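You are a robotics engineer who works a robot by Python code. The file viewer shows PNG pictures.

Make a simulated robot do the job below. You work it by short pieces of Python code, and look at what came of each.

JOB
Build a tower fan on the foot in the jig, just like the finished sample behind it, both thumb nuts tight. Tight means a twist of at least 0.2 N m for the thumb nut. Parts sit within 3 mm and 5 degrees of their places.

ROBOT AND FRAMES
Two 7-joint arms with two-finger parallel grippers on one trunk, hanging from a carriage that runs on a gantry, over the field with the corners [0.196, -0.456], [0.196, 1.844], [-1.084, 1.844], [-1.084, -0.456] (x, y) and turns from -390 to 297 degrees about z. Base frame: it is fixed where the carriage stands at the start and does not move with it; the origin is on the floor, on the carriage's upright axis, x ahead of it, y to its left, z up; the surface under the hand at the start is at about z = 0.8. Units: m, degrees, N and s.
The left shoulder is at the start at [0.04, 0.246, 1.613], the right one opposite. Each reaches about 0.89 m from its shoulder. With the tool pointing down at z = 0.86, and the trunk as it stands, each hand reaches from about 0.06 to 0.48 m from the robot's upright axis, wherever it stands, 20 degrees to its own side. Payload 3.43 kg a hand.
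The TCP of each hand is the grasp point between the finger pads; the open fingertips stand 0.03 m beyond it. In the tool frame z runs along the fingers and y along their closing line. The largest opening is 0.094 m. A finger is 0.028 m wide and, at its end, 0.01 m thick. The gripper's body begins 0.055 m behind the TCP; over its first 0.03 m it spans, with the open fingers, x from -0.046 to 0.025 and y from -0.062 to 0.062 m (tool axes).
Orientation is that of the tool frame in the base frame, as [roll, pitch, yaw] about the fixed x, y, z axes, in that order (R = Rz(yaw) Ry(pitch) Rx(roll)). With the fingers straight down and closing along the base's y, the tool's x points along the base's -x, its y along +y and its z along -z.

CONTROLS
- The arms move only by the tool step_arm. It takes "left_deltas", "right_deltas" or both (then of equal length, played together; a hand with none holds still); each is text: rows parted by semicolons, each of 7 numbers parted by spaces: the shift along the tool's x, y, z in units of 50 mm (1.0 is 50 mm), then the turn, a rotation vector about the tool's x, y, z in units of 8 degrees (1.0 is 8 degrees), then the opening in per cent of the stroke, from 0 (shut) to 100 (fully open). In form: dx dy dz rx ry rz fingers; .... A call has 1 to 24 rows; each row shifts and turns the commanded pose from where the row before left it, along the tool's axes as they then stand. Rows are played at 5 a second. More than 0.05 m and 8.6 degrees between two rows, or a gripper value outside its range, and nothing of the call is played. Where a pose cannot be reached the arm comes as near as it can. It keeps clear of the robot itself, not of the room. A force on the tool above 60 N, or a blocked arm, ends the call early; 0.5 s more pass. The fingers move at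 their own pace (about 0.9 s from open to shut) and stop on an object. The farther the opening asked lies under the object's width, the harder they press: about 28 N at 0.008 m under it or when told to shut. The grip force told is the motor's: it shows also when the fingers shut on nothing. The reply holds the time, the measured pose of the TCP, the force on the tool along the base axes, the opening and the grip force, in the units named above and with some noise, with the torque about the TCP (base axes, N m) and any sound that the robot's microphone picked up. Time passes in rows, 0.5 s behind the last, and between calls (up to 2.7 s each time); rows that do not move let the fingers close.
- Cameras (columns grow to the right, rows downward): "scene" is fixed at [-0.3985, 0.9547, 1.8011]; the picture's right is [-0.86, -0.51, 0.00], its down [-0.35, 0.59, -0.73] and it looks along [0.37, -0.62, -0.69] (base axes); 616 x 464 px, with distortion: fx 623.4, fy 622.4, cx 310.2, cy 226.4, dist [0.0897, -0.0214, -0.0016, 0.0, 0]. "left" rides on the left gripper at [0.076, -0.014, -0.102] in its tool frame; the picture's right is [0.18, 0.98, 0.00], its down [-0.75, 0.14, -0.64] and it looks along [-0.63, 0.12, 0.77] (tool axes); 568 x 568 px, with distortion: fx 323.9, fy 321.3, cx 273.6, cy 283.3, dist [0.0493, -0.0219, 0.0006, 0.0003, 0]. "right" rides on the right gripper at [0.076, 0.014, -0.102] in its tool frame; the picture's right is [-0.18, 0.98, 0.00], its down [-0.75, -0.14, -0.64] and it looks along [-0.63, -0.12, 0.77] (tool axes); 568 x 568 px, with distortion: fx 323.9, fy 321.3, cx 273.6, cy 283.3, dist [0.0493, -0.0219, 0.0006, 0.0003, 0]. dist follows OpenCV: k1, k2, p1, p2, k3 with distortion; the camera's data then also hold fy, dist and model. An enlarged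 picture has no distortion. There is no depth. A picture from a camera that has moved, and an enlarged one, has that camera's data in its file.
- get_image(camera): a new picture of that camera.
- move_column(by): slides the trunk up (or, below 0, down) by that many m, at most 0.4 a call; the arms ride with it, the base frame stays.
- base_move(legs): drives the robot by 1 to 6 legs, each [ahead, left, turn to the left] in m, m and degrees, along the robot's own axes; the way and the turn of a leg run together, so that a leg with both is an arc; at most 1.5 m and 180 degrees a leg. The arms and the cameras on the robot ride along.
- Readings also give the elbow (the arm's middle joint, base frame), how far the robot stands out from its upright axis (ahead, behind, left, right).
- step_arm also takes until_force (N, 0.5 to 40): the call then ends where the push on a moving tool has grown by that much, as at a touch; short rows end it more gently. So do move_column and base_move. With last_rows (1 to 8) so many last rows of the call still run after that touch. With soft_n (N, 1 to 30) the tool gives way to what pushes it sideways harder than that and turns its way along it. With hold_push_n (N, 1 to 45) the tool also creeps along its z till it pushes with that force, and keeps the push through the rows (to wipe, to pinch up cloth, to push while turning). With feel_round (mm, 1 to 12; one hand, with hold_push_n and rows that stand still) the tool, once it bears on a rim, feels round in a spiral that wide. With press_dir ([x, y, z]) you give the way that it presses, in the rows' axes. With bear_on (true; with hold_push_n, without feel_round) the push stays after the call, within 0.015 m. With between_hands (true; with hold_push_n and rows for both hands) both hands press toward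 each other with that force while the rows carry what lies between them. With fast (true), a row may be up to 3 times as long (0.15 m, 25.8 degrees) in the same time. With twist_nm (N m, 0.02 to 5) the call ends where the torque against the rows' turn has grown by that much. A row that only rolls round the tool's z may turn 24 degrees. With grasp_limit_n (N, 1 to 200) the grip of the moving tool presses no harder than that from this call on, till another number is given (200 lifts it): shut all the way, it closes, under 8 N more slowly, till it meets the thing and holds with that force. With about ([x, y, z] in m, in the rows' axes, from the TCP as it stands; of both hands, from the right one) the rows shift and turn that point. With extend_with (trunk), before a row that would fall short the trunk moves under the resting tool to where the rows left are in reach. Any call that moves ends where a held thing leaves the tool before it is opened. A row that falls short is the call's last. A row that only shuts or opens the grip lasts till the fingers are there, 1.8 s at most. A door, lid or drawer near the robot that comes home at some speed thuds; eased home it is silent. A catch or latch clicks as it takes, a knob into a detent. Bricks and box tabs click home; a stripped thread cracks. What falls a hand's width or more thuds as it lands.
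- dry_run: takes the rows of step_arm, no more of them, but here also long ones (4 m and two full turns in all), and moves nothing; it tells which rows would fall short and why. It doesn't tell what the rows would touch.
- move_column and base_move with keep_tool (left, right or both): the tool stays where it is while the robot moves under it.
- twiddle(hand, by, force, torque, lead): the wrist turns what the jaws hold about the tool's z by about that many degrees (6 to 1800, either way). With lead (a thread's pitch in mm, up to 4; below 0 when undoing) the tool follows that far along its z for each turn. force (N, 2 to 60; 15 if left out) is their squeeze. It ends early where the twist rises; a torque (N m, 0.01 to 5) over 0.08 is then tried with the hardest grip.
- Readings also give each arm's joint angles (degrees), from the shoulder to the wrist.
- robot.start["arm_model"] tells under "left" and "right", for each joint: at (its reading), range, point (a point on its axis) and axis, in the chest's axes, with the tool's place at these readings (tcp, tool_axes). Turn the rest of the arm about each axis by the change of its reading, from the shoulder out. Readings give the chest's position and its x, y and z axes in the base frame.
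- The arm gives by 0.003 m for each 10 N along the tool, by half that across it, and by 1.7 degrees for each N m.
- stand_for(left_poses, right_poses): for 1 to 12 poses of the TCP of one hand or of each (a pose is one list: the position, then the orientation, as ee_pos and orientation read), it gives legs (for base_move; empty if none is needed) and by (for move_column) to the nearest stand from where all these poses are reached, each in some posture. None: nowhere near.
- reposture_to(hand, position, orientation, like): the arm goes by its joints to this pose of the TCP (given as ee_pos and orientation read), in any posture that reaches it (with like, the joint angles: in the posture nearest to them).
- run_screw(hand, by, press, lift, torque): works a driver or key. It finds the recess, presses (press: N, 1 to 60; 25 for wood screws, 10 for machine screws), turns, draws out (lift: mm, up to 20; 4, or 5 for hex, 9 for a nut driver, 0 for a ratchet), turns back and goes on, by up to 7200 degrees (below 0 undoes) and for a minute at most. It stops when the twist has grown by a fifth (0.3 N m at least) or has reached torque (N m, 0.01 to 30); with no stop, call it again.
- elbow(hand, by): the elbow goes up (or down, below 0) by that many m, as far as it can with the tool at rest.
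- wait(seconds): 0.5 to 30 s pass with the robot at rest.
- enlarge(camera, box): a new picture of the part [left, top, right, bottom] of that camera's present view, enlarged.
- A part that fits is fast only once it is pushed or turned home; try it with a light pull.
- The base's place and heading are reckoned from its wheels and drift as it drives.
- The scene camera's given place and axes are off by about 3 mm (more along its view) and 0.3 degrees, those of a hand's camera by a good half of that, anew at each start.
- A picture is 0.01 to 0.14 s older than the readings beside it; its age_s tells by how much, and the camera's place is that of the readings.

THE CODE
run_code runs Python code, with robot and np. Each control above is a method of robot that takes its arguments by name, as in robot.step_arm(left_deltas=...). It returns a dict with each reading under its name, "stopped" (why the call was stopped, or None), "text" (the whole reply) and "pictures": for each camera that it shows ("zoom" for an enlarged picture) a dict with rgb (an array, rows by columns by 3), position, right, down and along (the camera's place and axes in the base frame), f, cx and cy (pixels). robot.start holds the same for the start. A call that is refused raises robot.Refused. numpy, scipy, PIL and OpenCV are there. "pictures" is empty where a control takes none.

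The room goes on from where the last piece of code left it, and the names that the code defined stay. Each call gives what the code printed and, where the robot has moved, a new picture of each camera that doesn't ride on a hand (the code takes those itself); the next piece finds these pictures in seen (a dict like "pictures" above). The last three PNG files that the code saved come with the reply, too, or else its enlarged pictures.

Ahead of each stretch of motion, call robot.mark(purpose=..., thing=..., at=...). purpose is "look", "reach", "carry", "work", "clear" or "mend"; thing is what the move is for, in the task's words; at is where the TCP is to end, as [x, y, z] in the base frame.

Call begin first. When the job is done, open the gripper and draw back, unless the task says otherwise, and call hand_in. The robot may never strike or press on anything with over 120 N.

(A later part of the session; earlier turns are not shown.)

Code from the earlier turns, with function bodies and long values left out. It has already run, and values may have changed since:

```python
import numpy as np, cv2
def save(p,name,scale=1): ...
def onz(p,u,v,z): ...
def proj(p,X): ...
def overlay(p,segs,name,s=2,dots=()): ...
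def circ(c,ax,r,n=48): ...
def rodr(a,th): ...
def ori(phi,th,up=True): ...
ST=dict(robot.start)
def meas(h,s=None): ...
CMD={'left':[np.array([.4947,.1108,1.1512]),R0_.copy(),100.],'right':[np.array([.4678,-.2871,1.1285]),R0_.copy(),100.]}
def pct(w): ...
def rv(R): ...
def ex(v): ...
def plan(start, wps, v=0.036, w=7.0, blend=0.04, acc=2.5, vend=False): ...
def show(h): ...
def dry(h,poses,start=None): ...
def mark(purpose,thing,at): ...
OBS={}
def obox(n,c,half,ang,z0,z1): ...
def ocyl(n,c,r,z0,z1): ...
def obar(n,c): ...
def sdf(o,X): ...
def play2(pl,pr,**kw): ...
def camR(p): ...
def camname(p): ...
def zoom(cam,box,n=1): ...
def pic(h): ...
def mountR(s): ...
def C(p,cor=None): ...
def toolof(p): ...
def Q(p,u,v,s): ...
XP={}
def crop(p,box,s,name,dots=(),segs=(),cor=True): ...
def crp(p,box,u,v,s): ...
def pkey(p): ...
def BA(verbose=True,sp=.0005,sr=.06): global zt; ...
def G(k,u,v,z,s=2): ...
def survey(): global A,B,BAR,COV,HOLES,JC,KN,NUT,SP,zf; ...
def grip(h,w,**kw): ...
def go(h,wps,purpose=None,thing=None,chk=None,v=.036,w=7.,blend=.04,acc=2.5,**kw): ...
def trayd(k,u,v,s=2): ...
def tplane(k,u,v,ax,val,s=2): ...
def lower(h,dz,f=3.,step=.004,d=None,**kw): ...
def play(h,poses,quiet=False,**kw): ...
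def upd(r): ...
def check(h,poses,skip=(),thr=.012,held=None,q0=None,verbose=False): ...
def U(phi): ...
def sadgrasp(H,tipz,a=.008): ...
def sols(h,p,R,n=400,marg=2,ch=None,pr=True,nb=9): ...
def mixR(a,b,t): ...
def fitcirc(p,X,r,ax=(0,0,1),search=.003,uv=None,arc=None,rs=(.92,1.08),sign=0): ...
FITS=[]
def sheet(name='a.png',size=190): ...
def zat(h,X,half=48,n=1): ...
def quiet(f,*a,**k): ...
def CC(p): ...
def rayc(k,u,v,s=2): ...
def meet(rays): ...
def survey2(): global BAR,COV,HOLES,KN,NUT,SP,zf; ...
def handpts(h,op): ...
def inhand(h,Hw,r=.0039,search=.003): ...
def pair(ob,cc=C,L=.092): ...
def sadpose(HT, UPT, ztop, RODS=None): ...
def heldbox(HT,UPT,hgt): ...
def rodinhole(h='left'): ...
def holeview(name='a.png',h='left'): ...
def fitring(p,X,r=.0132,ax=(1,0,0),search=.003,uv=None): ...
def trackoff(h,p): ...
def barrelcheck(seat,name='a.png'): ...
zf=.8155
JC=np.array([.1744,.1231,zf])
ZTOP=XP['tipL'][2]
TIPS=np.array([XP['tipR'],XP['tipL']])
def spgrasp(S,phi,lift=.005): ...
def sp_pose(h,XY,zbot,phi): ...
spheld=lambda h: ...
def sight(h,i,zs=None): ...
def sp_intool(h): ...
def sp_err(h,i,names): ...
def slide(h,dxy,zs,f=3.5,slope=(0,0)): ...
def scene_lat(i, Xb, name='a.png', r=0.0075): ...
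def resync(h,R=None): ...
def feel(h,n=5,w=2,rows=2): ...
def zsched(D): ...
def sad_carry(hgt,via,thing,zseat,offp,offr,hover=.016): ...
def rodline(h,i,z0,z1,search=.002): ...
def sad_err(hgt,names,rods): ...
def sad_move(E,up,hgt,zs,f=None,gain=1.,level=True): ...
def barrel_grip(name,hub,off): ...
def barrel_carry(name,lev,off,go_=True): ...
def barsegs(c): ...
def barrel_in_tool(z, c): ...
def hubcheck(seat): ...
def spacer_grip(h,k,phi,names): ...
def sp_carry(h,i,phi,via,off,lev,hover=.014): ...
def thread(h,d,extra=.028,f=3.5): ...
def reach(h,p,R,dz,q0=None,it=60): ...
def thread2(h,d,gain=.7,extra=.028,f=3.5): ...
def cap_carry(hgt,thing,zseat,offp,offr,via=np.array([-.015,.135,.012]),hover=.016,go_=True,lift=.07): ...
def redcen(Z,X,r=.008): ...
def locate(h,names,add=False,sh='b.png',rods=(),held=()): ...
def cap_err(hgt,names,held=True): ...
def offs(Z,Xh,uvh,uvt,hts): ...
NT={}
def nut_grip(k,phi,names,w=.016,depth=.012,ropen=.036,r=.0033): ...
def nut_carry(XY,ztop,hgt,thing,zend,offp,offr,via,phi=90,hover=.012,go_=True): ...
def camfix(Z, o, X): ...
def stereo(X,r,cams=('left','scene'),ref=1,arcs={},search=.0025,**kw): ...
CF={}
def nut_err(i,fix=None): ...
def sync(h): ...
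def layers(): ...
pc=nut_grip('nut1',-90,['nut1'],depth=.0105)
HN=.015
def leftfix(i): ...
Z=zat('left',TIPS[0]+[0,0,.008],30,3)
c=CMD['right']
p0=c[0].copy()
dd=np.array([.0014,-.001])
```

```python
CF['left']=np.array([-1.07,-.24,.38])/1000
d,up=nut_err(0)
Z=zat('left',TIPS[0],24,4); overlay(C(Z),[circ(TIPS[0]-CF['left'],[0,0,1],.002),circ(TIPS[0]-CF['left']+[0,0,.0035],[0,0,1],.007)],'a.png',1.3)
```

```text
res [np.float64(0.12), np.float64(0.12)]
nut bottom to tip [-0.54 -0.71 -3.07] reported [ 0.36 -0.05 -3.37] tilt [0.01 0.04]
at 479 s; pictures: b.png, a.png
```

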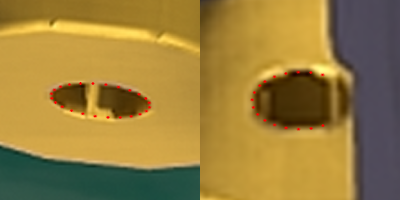

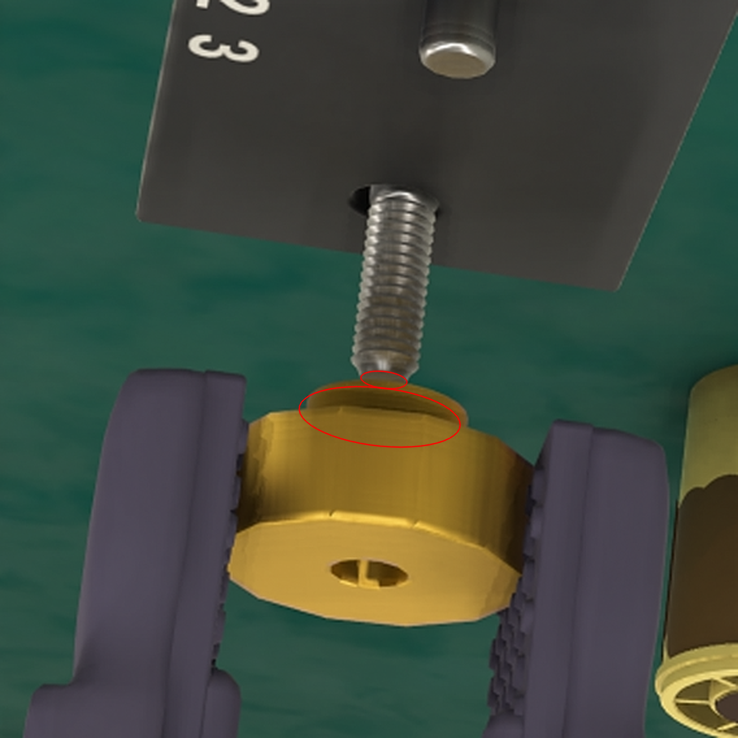

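```python
r=slide('right',[-.0004,-.00025],[.0015,.003,.0045,.007,.010,.013,.015,.017,.019,.021],f=4); print(r['stopped'])
d,up=nut_err(0)
t,R=toolof(pic('right')); Z=zat('right',R@NT['T']+t,36,2); save(Z,'c.png')
```

```text
>> stopped in row 9 (right hand): the force on the tool changed by as much as was asked; the commanded pose now lies on the row's line, as far along as the tool got
right t 481.0 pos [0.1744 0.0773 1.048 ] err mm [ 0.4 -0.6 -0. ] deg [-0.07  0.09  0.4 ] F [0.5, 0.5, 0.0] M [0.02, 0.01, -0.01] open 0.0246 grip 22.7 q [-8.1, 14.7, -53.9, 103.8, -34.2, -86.9, -0.9] chest z 1.6205
went [ -0.4  -0.3 -14.7]
stopped in row 9 (right hand): the force on the tool changed by as much as was asked; the commanded pose now lies on the row's line, as far along as the tool got
 res [np.float64(0.01), np.float64(0.01)]
nut bottom to tip [ 0.14 -0.65 13.13] reported [ 0.2   0.63 12.45] tilt [-0.08 -0.  ]
at 482 s; pictures: scene, b.png, c.png
```

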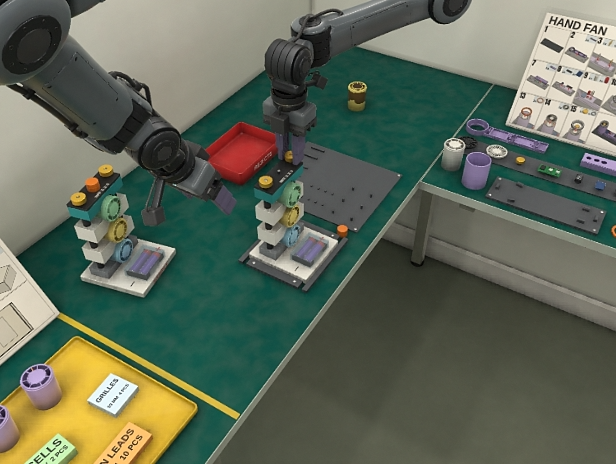

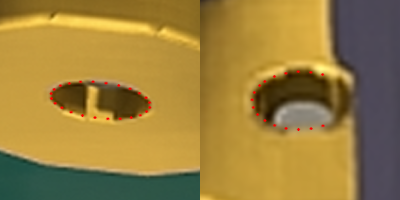

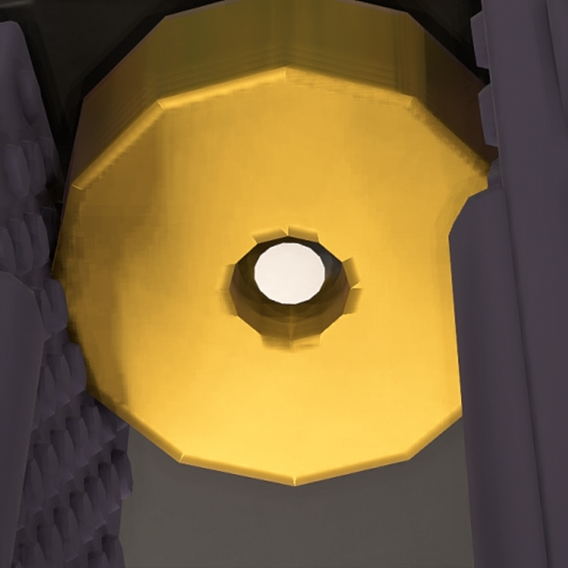

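```python
mark('work','thumb nut',meas('right')[0]-[0,0,.004])
r=robot.twiddle(hand='right',by=1560,force=15,torque=.28,lead=1); upd(r); print(r['stopped']); sync('right'); show('right')
Z=zat('left',JC+[0,0,.205],40,3); save(Z,'a.png',1.4)
Z=zat('scene',JC+[0,0,.19],51,4); overlay(C(Z),layers()[6:]+[circ(X,[0,0,1],.002) for X in TIPS],'b.png',1.8)
t,R=toolof(pic('right')); Z=zat('right',TIPS[0],36,2); save(Z,'c.png')
```

```text
>> fingers rolled: 986.0 | strokes: 7
None
right t 541.7 pos [0.1748 0.0775 1.044 ] err mm [0. 0. 0.] deg [0. 0. 0.] F [0.9, 0.1, 0.2] M [-0.02, 0.01, 0.01] open 0.0382 grip 0.0 q [-16.5, -2.3, -57.7, 95.6, 84.5, -74.8, 173.6] chest z 1.6204
at 542 s; pictures: scene, a.png, b.png, c.png
```

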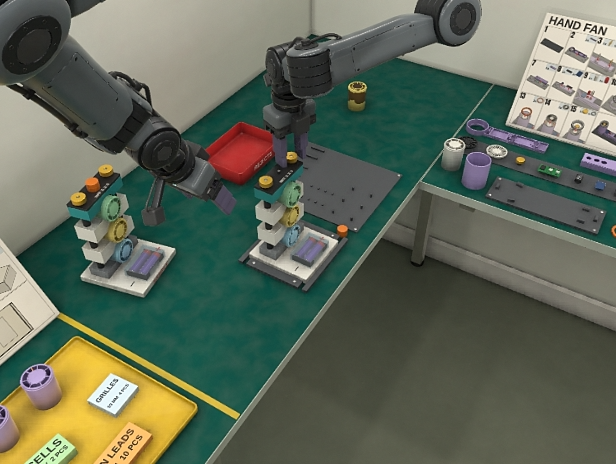

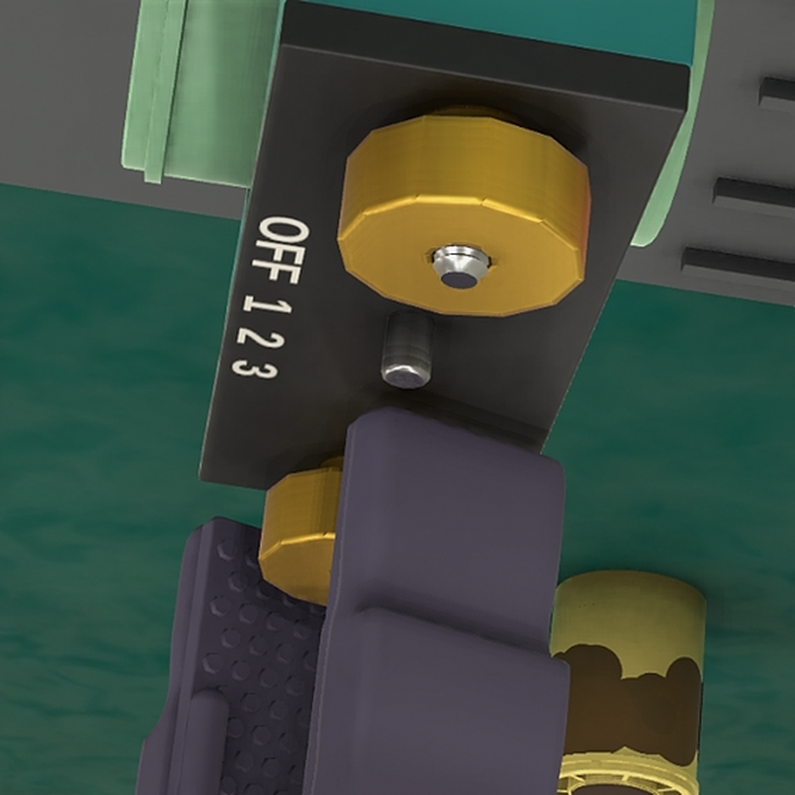

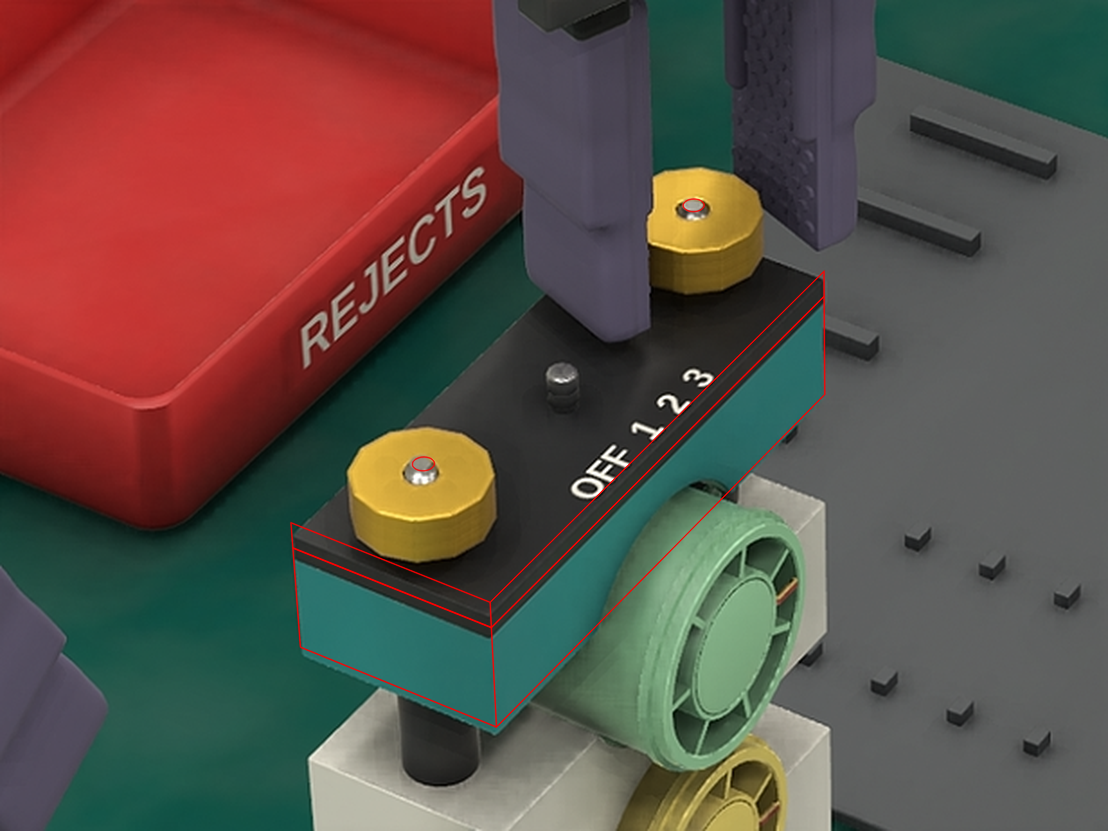

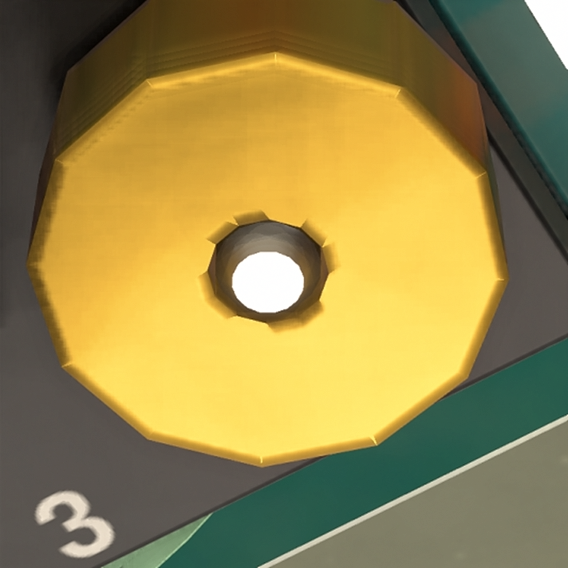

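```python
r=robot.twiddle(hand='right',by=600,force=15,torque=.28,lead=1); upd(r); print(r['stopped']); sync('right'); show('right')
Z=zat('left',JC+[0,0,.205],40,3); save(Z,'a.png',1.4)
Z=zat('scene',JC+[0,0,.19],51,4); overlay(C(Z),layers()[6:]+[circ(X,[0,0,1],.002) for X in TIPS],'b.png',1.8)
t,R=toolof(pic('right')); Z=zat('right',TIPS[0],36,2); save(Z,'c.png')
```

```text
>> the right upper arm leant on something, up to 50 N | hardest press of base, trunk or arm so far: 50 N | fingers rolled: 317.0 | strokes: 10
None
right t 607.5 pos [0.1751 0.077  1.0435] err mm [0. 0. 0.] deg [0. 0. 0.] F [0.1, -0.4, 0.2] M [0.01, -0.03, 0.04] open 0.0415 grip 0.1 q [-9.2, 15.4, -63.6, 104.1, 20.7, -86.2, 101.4] chest z 1.6206
at 607 s; hardest press of base, trunk or arm so far: 50 N; pictures: scene, a.png, b.png, c.png
```

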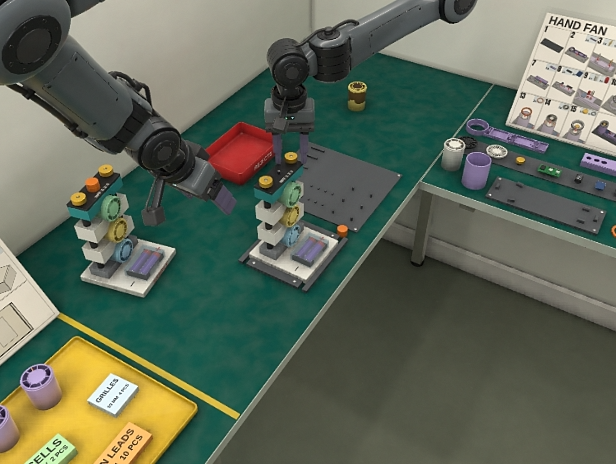

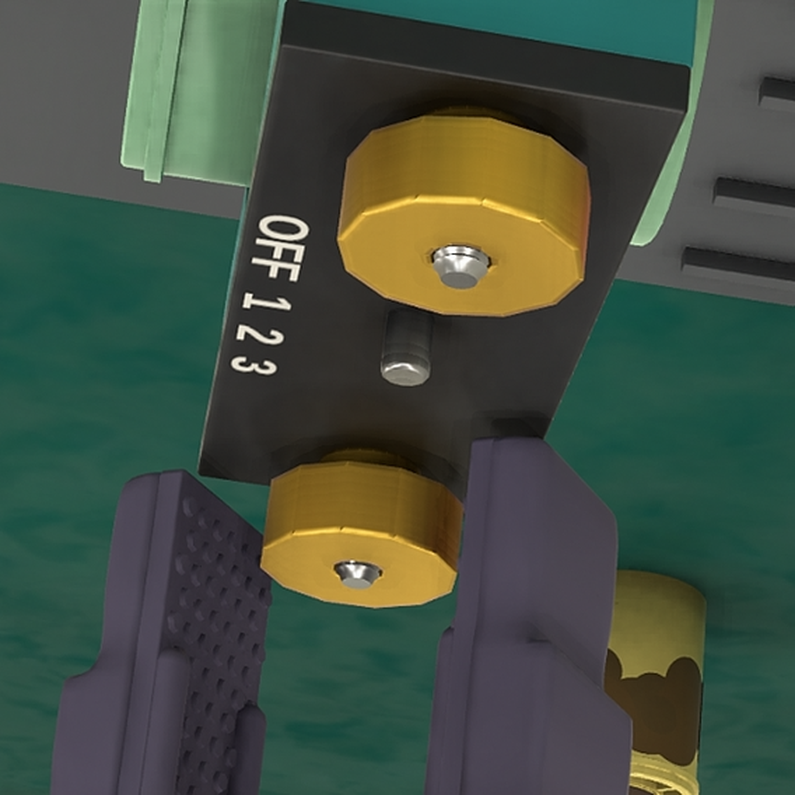

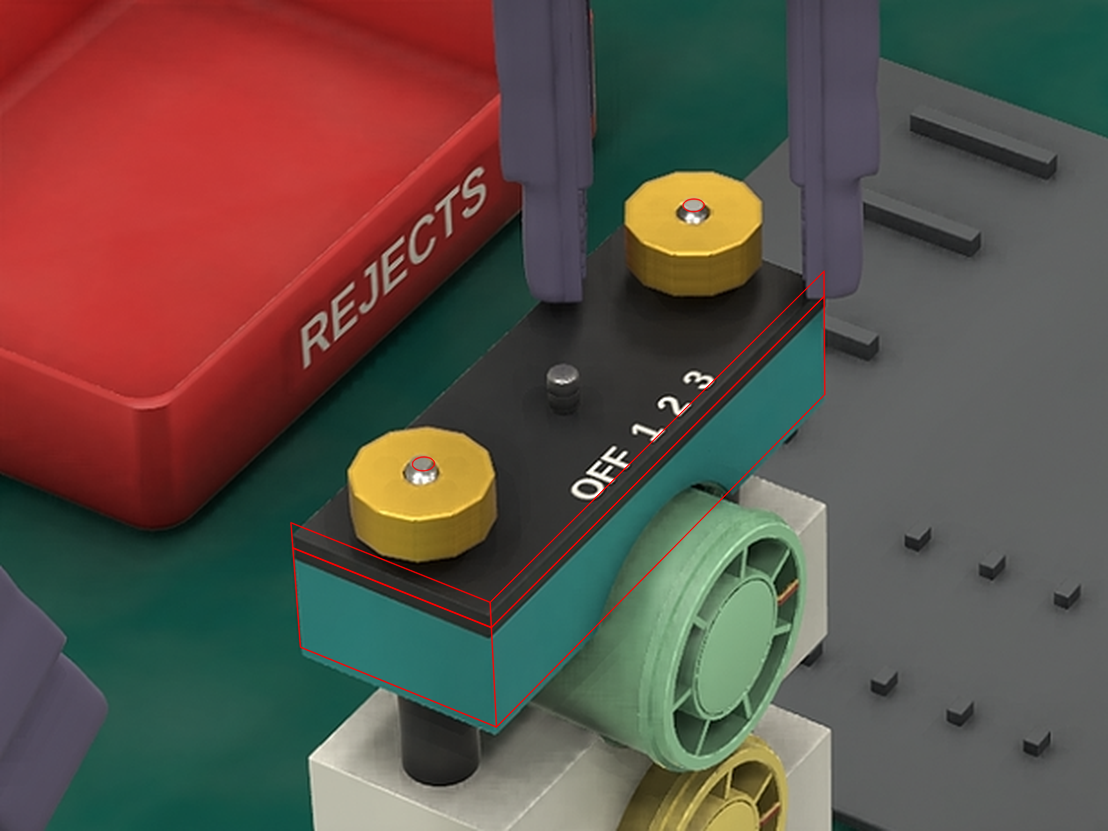

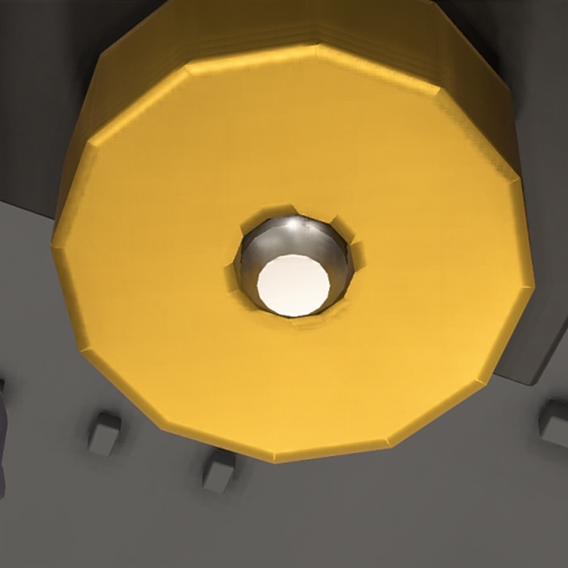

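```python
c=CMD['right']; ph0=np.degrees(np.arctan2(c[1][1,0],c[1][0,0])); print(ph0,c[1][:,2],ST['right_elbow'])
t,R=locate('right',['tipR'],sh=None); print('tcp-rod',(t-TIPS[0])*1000)
def roll(c,deg,step=20,op=None,dp=np.zeros(3),level=False):
    n=int(np.ceil(abs(deg)/step))+2; s=np.linspace(0,1,n+1)[1:]; w=np.minimum(1,np.minimum(np.arange(n)+.5,n-np.arange(n)-.5)/2); s=np.cumsum(w)/w.sum()
    lv=np.cross(c[1][:,2],[0,0,-1.]) if level else np.zeros(3)
    return [(c[0]+dp*x,ex(lv*x)@c[1]@rodr([0,0,1],np.radians(deg*x)),c[2] if op is None else op) for x in s]
ps=roll(c,-135,step=8)
check('right',ps,verbose=False,thr=.008); print(dry('right',ps))
ps2=roll(ps[-1],135,step=8); print(dry('right',ps+ps2))
```

```text
122.50000000000001 [-0.0059 -0.0038 -1.    ] [-0.0008, -0.2305, 1.2906]
located [-0.11 -0.02 -0.01] [-0.  0. -0.] {'tipR': 0.0} []
tcp-rod [ 0.5168 -0.3336 16.7851]
check right 19 rows; ik err 0.0 margin 29 j 6 dq 5 q end [ -7.  14. -52. 102. -44. -86.  20.] ; near: tip-T4 2@6, tip-T3 8@6
every row is in reach
every row is in reach
at 607 s; hardest press of base, trunk or arm so far: 50 N; pictures: scene, 1859_zoom.png, 1860_zoom.png
```

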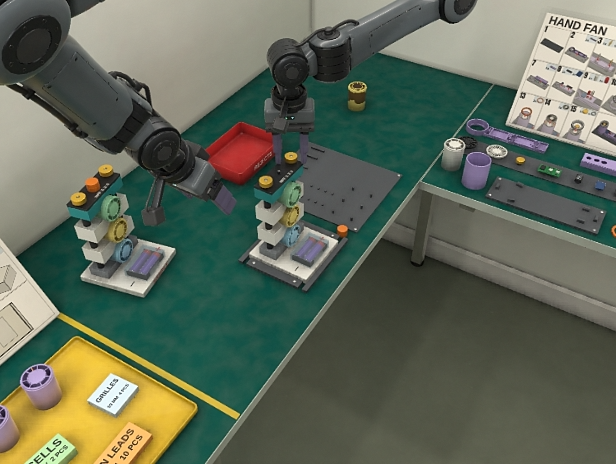

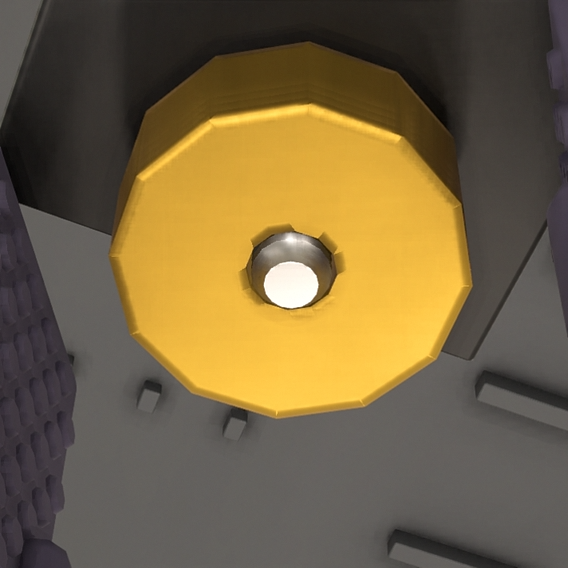

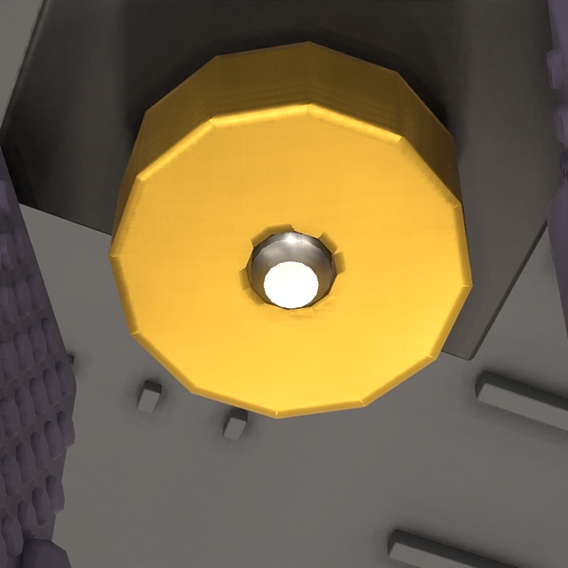

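```python
def mom(n=12):
    M=[];F=[]
    for k in range(n):
        r=robot.get_image(camera='right')
        if 'right_moment' not in r: print('no readings',list(r)); return None
        M.append(r['right_moment']); F.append(r['right_ft_force'])
    print('moment',np.mean(M,0).round(3),'+-',(np.std(M,0)/np.sqrt(n)).round(3),'force',np.mean(F,0).round(1)); return np.mean(M,0)
def pure(deg,step,op,**kw):
    n=int(np.ceil(abs(deg)/step))+2; w=np.minimum(1,np.minimum(np.arange(n)+.5,n-np.arange(n)-.5)/2); a=w/w.sum()*deg
    rows='; '.join(f'0 0 0 0 0 {x/8:.4f} {op:.2f}' for x in a); txt=robot.dry_run(right_deltas=rows)['text']
    if 'every row' not in txt: print(txt); return None
    R0=meas('right')[1]; r=robot.step_arm(right_deltas=rows,**kw); upd(r); sync('right'); CMD['right'][2]=op; show('right'); print('turned',np.degrees(rv(R0.T@meas('right')[1]))[2].round(1),'elbow',ST['right_elbow']); return r
mark('work','thumb nut',meas('right')[0])
r=pure(-150,14,pct(.040))
m0=mom()
```

```text
>> hardest press of base, trunk or arm so far: 50 N
right t 610.5 pos [0.1746 0.0768 1.0423] err mm [0. 0. 0.] deg [0. 0. 0.] F [-0.1, 0.4, -0.4] M [-0.01, 0.01, -0.01] open 0.0402 grip 0.0 q [-6.3, 13.6, -52.4, 101.5, -48.1, -85.6, 9.1] chest z 1.6206
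turned -150.0 elbow [0.0222, -0.2248, 1.2848]
no readings ['stopped', 'text', 'taken', 'pictures']
at 610 s; hardest press of base, trunk or arm so far: 50 N; pictures: scene
```

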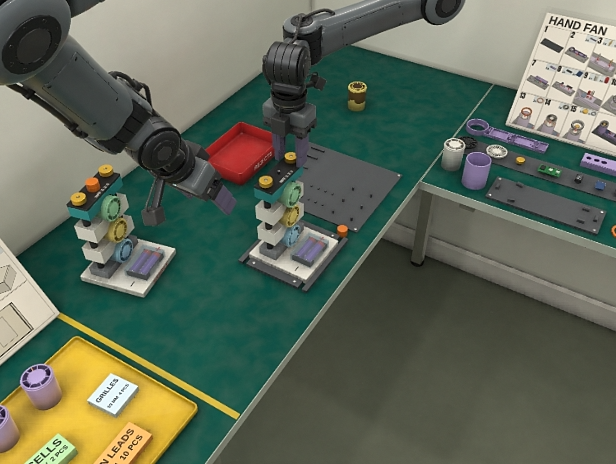

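```python
c=CMD['right']; r=play('right',[(c[0],c[1],pct(.014))]); print(r['right_moment'])
Za=zat('right',TIPS[0],36,2); save(Za,'a.png')
r=pure(150,8,pct(.014),twist_nm=.27); print(r['stopped']); print(r['text'])
Zb=zat('right',TIPS[0],36,2); save(Zb,'b.png')
```

```text
>> hardest press of base, trunk or arm so far: 50 N
right t 611.4 pos [0.1741 0.0769 1.0423] err mm [-0.5  0.1  0. ] deg [ 0.1  0.  -0. ] F [-1.5, 1.0, -0.6] M [0.01, 0.05, 0.09] open 0.0246 grip 27.8 q [-6.4, 13.7, -52.4, 101.6, -48.1, -85.5, 9.1] chest z 1.6206
[0.01, 0.05, 0.09]
>> hardest press of base, trunk or arm so far: 50 N
right t 616.1 pos [0.173  0.0788 1.0429] err mm [0. 0. 0.] deg [0. 0. 0.] F [-1.9, 2.3, -0.2] M [0.05, 0.02, 0.07] open 0.0243 grip 27.6 q [-9.1, 15.1, -64.8, 103.7, 26.8, -85.7, 96.2] chest z 1.6206
turned 149.7 elbow [-0.0012, -0.2275, 1.2848]
None
time_s: 616.1
left_ee_pos: [0.1621, 0.359, 1.1331]
left_orientation: [179.9, 29.8, 90.2]
left_ft_force: [0.0, -0.1, -0.2]
left_moment: [-0.03, -0.04, -0.01]
left_opening: 0.069
left_grasp_force: 0.0
left_joint angles: [57.1, 85.6, -123.2, 127.0, -19.3, -7.5, 17.3]
left_elbow: [0.0709, 0.6603, 1.5802]
right_ee_pos: [0.173, 0.0788, 1.0429]
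right_orientation: [180.0, 0.0, 122.8]
right_ft_force: [-1.9, 2.3, -0.2]
right_moment: [0.05, 0.02, 0.07]
right_opening: 0.0243
right_grasp_force: 27.6
right_joint angles: [-9.1, 15.1, -64.8, 103.7, 26.8, -85.7, 96.2]
right_elbow: [-0.0012, -0.2275, 1.2848]
right joints allow a turn about the tool's z of: [130.0, -360.0]
trunk travel left (down, up): [-0.774, 0.007]
robot x, y, heading: [-0.0004, 0.0766, -0.3]
stands out: [0.273, 0.094, 0.655, 0.375]
chest position: [0.0001, 0.0793, 1.6206]
chest axes: [[1.0, 0.0001, -0.0002], [-0.0001, 1.0, 0.0003], [0.0002, -0.0003, 1.0]]
hardest press of base, trunk or arm so far: 50 N
at 617 s; hardest press of base, trunk or arm so far: 50 N; pictures: scene, a.png, b.png
```

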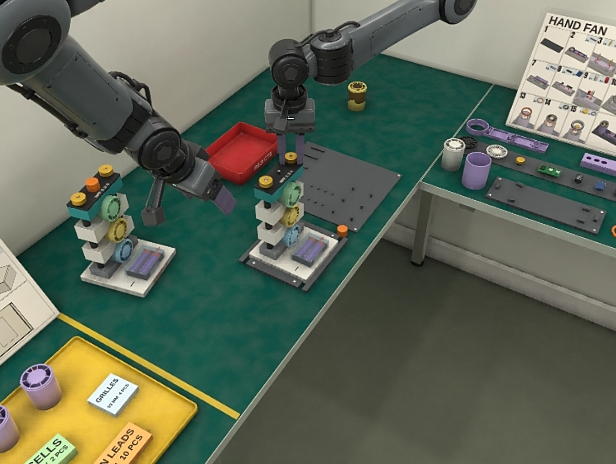

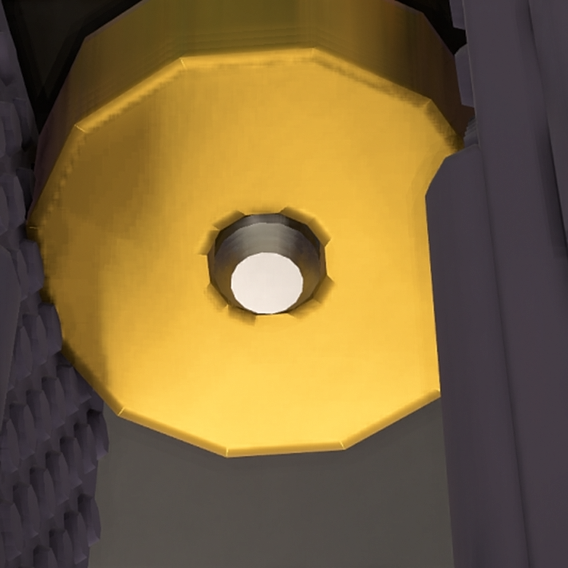

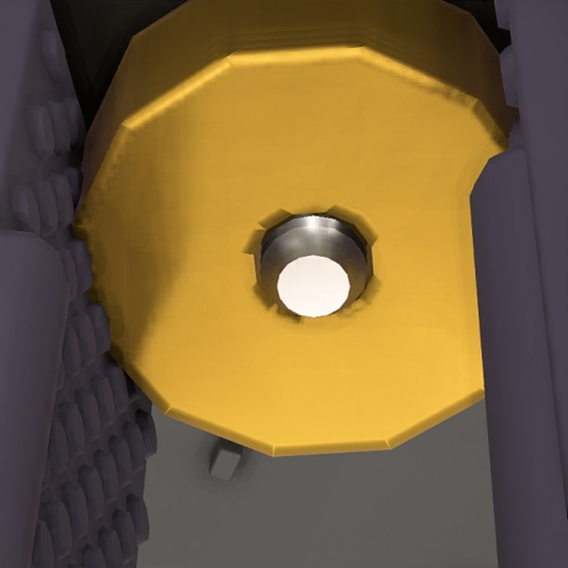

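```python
c=CMD['right']; play('right',[(c[0],c[1],pct(.038))],quiet=True)
r=pure(-150,14,pct(.038))
def protr(i,name):
    Z=zat('left',TIPS[i],24,4); q=C(Z); ot,rt=fitcirc(Z,TIPS[i]-CF['left'],.002,search=.0009); Xt=onz(q,ot[1],ot[2],ZTOP); FITS.clear()
    u,v=np.round(proj(q,Xt)[0]).astype(int)
    crop(Z,[max(0,u-190),max(0,v-150),min(568,u+190),min(568,v+100)],2.6,name,segs=[circ(Xt,[0,0,1],.002)]+[(circ(Xt-[0,0,z],[0,0,1],.0033),col) for z,col in((.002,(0,255,0)),(.003,(0,0,255)))]+[(circ(Xt-[0,0,z],[0,0,1],.0131),col) for z,col in((.002,(0,255,0)),(.003,(0,0,255)))])
protr(1,'a.png'); protr(0,'b.png')
```

```text
>> hardest press of base, trunk or arm so far: 50 N
>> hardest press of base, trunk or arm so far: 50 N
right t 620.2 pos [0.1752 0.078  1.0433] err mm [0. 0. 0.] deg [0. 0. 0.] F [0.1, -0.7, 0.0] M [0.02, 0.0, 0.0] open 0.0379 grip 0.1 q [-6.2, 13.5, -52.6, 101.5, -48.7, -86.0, 9.7] chest z 1.6205
turned -150.0 elbow [0.0234, -0.2244, 1.2858]
at 620 s; hardest press of base, trunk or arm so far: 50 N; pictures: scene, a.png, b.png
```

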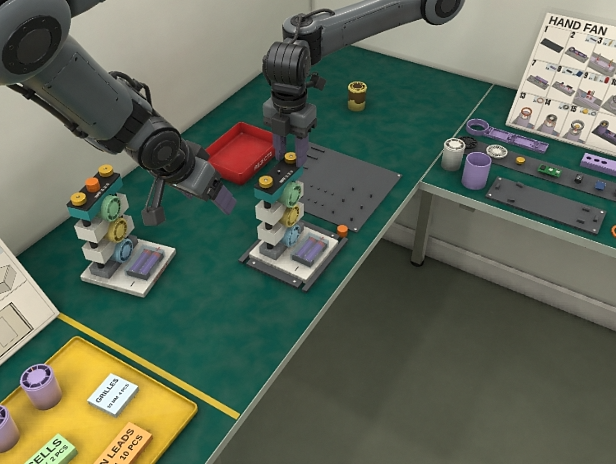

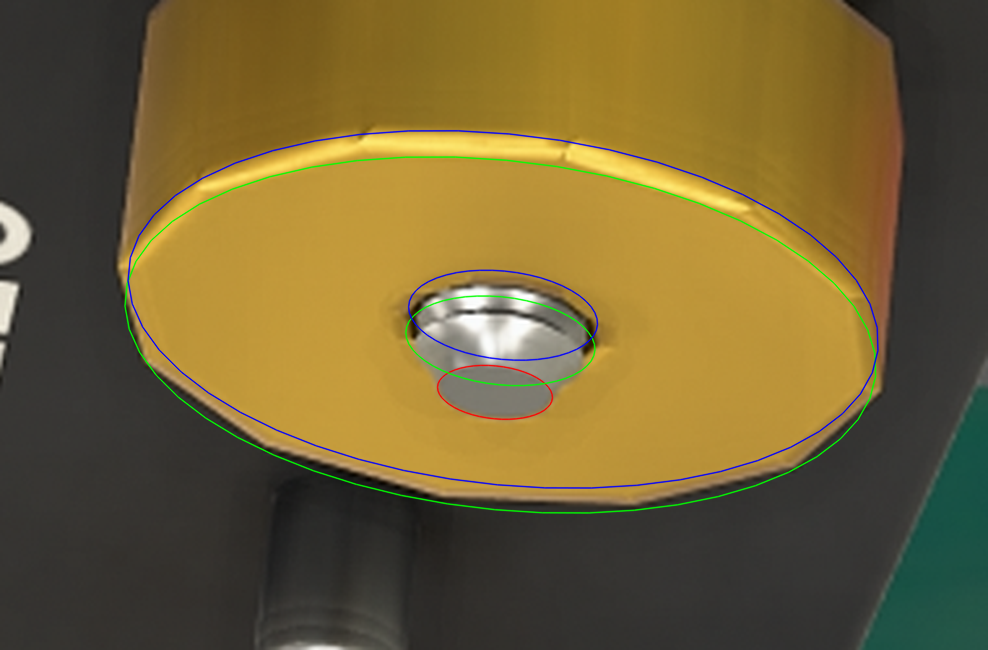

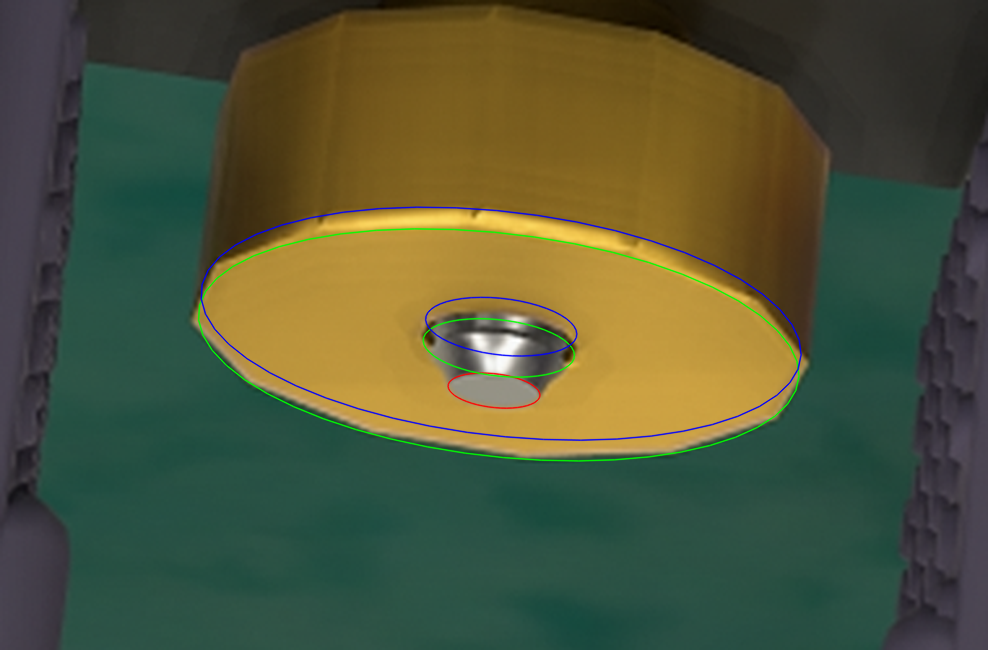

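```python
c=CMD['right']; r=play('right',[(c[0],c[1],pct(.014))]); m0=r['right_moment'][2]
r=pure(125,6,pct(.014),twist_nm=float(np.clip(.29-m0,.2,.33))); print(r['stopped'])
```

```text
>> hardest press of base, trunk or arm so far: 50 N
right t 621.0 pos [0.1752 0.078  1.0433] err mm [0. 0. 0.] deg [0. 0. 0.] F [-0.3, 0.3, -0.6] M [-0.01, -0.03, 0.0] open 0.0255 grip 28.1 q [-6.2, 13.5, -52.6, 101.5, -48.7, -86.0, 9.6] chest z 1.6205
>> hardest press of base, trunk or arm so far: 50 N | stopped in row 22 (right hand): the torque grew by the amount asked; the commanded pose is now the measured one
right t 626.3 pos [0.175 0.078 1.043] err mm [0. 0. 0.] deg [0. 0. 0.] F [1.0, -1.0, 0.3] M [0.02, 0.03, -0.01] open 0.0242 grip 28.4 q [-9.4, 16.0, -61.4, 104.5, 8.7, -86.2, 76.2] chest z 1.6205
turned 114.8 elbow [-0.0006, -0.2345, 1.2874]
stopped in row 22 (right hand): the torque grew by the amount asked; the commanded pose is now the measured one
at 626 s; hardest press of base, trunk or arm so far: 50 N; pictures: scene
```

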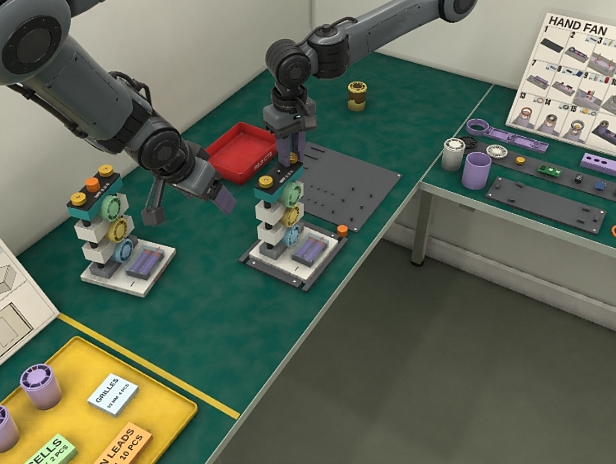

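```python
ocyl('nutR',TIPS[0],.0135,zf+.193,zf+.209); OBS['T4']=('b',JC+[0,0,.1905],np.array([.022,.058,.003]),np.eye(3)); ocyl('post',JC,.003,zf+.193,zf+.202)
c=CMD['right']; cs=[c[0],c[1],pct(.04)]; R2=ori(170.2,0); tgt=c[0]+(TIPS[1]-TIPS[0])
pr=plan(cs,[(c[0]+[0,0,.033],None,None,.012),(tgt+[0,0,.033],R2,None,.012),(tgt+[0,0,.002],R2,None)],v=.025,acc=2)
check('right',pr,thr=.008); txt=dry('right',pr); print(txt)
if 'every row' in txt:
    mark('clear','thumb nut',c[0]+[0,0,.033]); grip('right',.04,quiet=True); mark('reach','thumb nut',tgt); play('right',pr); print(ST['right_elbow'])
    t,R=locate('right',['tipL'],sh='b.png'); print('tcp-rod',(t-TIPS[1])*1000); save(pic('right'),'a.png')
```

```text
check right 8 rows; ik err 0.0 margin 22 j 6 dq 4 q end [ -2.   4. -69.  92.   4. -88.  74.] ; near: tip-nutR 6@0, tip-nutL 6@6, tip-T4 6@7
every row is in reach
>> hardest press of base, trunk or arm so far: 50 N
>> hardest press of base, trunk or arm so far: 50 N
right t 629.2 pos [0.1724 0.1679 1.0451] err mm [-2.6 -2.2  0.1] deg [-0.2   0.03  0.2 ] F [0.3, 0.0, 0.3] M [0.03, 0.01, 0.0] open 0.0403 grip 0.0 q [-1.8, 4.4, -69.4, 92.5, 5.4, -88.0, 73.8] chest z 1.6205
[0.0409, -0.1621, 1.2816]
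located [-0.43  0.2  -0.3 ] [0.01 0.01 0.  ] {'tipL': 0.1} []
tcp-rod [-2.2753 -0.3604 18.907 ]
at 629 s; hardest press of base, trunk or arm so far: 50 N; pictures: scene, b.png, a.png
```

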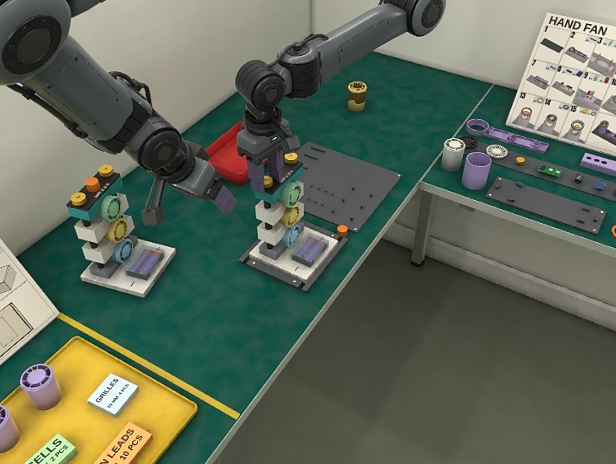

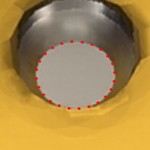

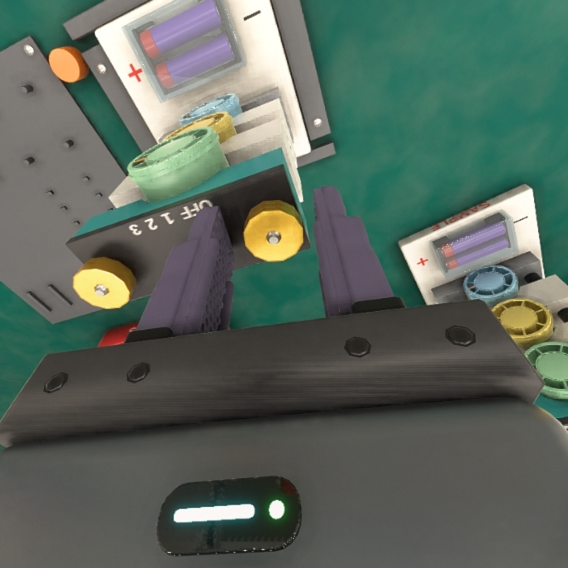

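```python
c=CMD['right']; mark('work','thumb nut',c[0]+[.002,.0003,-.003])
play('right',[(c[0]+[.0018,.0003,-.003],c[1],pct(.034))],quiet=True)
c=CMD['right']; r=play('right',[(c[0],c[1],pct(.014))]); m0=r['right_moment'][2]
Za=zat('left',TIPS[1],24,2); save(Za,'a.png')
r=pure(40,3,pct(.014),twist_nm=float(np.clip(.28-m0,.18,.33))); print(r['stopped'])
Zb=zat('left',TIPS[1],24,2); save(Zb,'b.png')
```

```text
>> hardest press of base, trunk or arm so far: 50 N
>> hardest press of base, trunk or arm so far: 50 N
right t 631.1 pos [0.1762 0.1696 1.0418] err mm [-0.6 -0.8 -0.2] deg [-0.1   0.02  0.2 ] F [0.8, 1.8, -0.1] M [0.02, -0.02, 0.03] open 0.0256 grip 28.0 q [-1.8, 4.2, -69.0, 91.9, 5.2, -87.5, 73.5] chest z 1.6205
>> hardest press of base, trunk or arm so far: 50 N | stopped in row 13 (right hand): the torque grew by the amount asked; the commanded pose is now the measured one
right t 634.9 pos [0.1762 0.1695 1.0416] err mm [0. 0. 0.] deg [0. 0. 0.] F [-2.3, -2.6, 0.2] M [0.01, 0.0, -0.09] open 0.0245 grip 27.9 q [-2.3, 3.2, -71.1, 91.1, 20.2, -87.4, 90.4] chest z 1.6205
turned 29.8 elbow [0.0357, -0.1574, 1.2815]
stopped in row 13 (right hand): the torque grew by the amount asked; the commanded pose is now the measured one
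at 635 s; hardest press of base, trunk or arm so far: 50 N; pictures: scene, a.png, b.png
```

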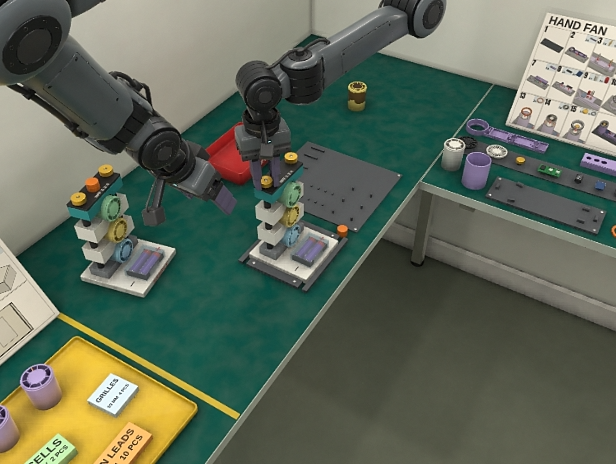

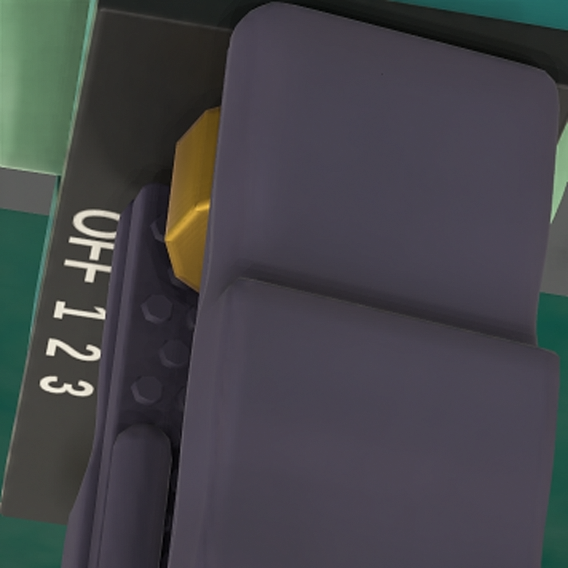

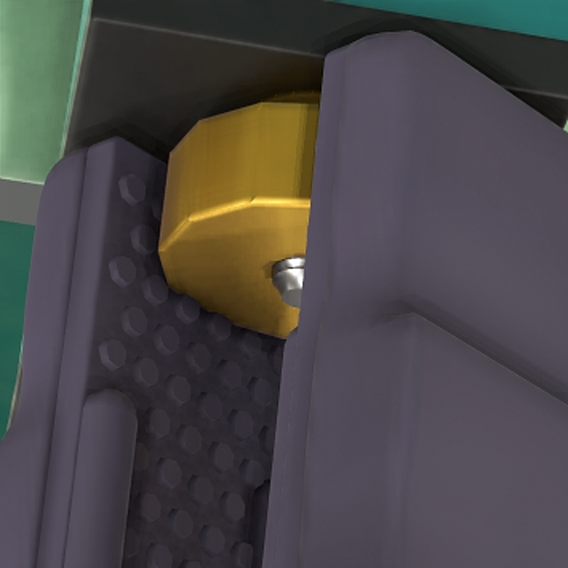

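```python
print(OBS['jig'],OBS['foot'],OBS['mat'])
Z=zat('scene',XP['knob'],51,4); u,v=np.round(proj(C(Z),XP['knob'])[0]).astype(int); K=XP['knob']
def fingers(K,phi,op,z):
    R=ori(phi,0); S=[]
    for s in(-1,1): S.append(np.array([np.r_[K[:2],z]+R@np.array([x,s*y,0]) for x,y in((-.014,op/2),(.014,op/2),(.014,op/2+.0105),(-.014,op/2+.0105),(-.014,op/2))]))
    return S
crop(Z,[u-150,v-110,u+150,v+130],3.3,'a.png',segs=fingers(K,90,.034,.81)+[(s,(0,255,0)) for s in fingers(K,180,.034,.81)])
Z=zat('left',XP['knob'],30,4); q=dict(C(Z)); overlay(q,[circ(K-[0,0,z],[0,0,1],.012) for z in(0,.01,.0176)],'b.png',1.5)
```

```text
('b', array([0.1404, 0.1213, 0.8041]), array([0.088, 0.093, 0.004]), array([[1., 0., 0.],
       [0., 1., 0.],
       [0., 0., 1.]])) ('b', array([0.1394, 0.1231, 0.8079]), array([0.075 , 0.07  , 0.0076]), array([[1., 0., 0.],
       [0., 1., 0.],
       [0., 0., 1.]])) ('b', array([ 0.187 , -0.119 ,  0.7985]), array([0.143 , 0.125 , 0.0015]), array([[1., 0., 0.],
       [0., 1., 0.],
       [0., 0., 1.]]))
at 635 s; hardest press of base, trunk or arm so far: 50 N; pictures: a.png, b.png
```

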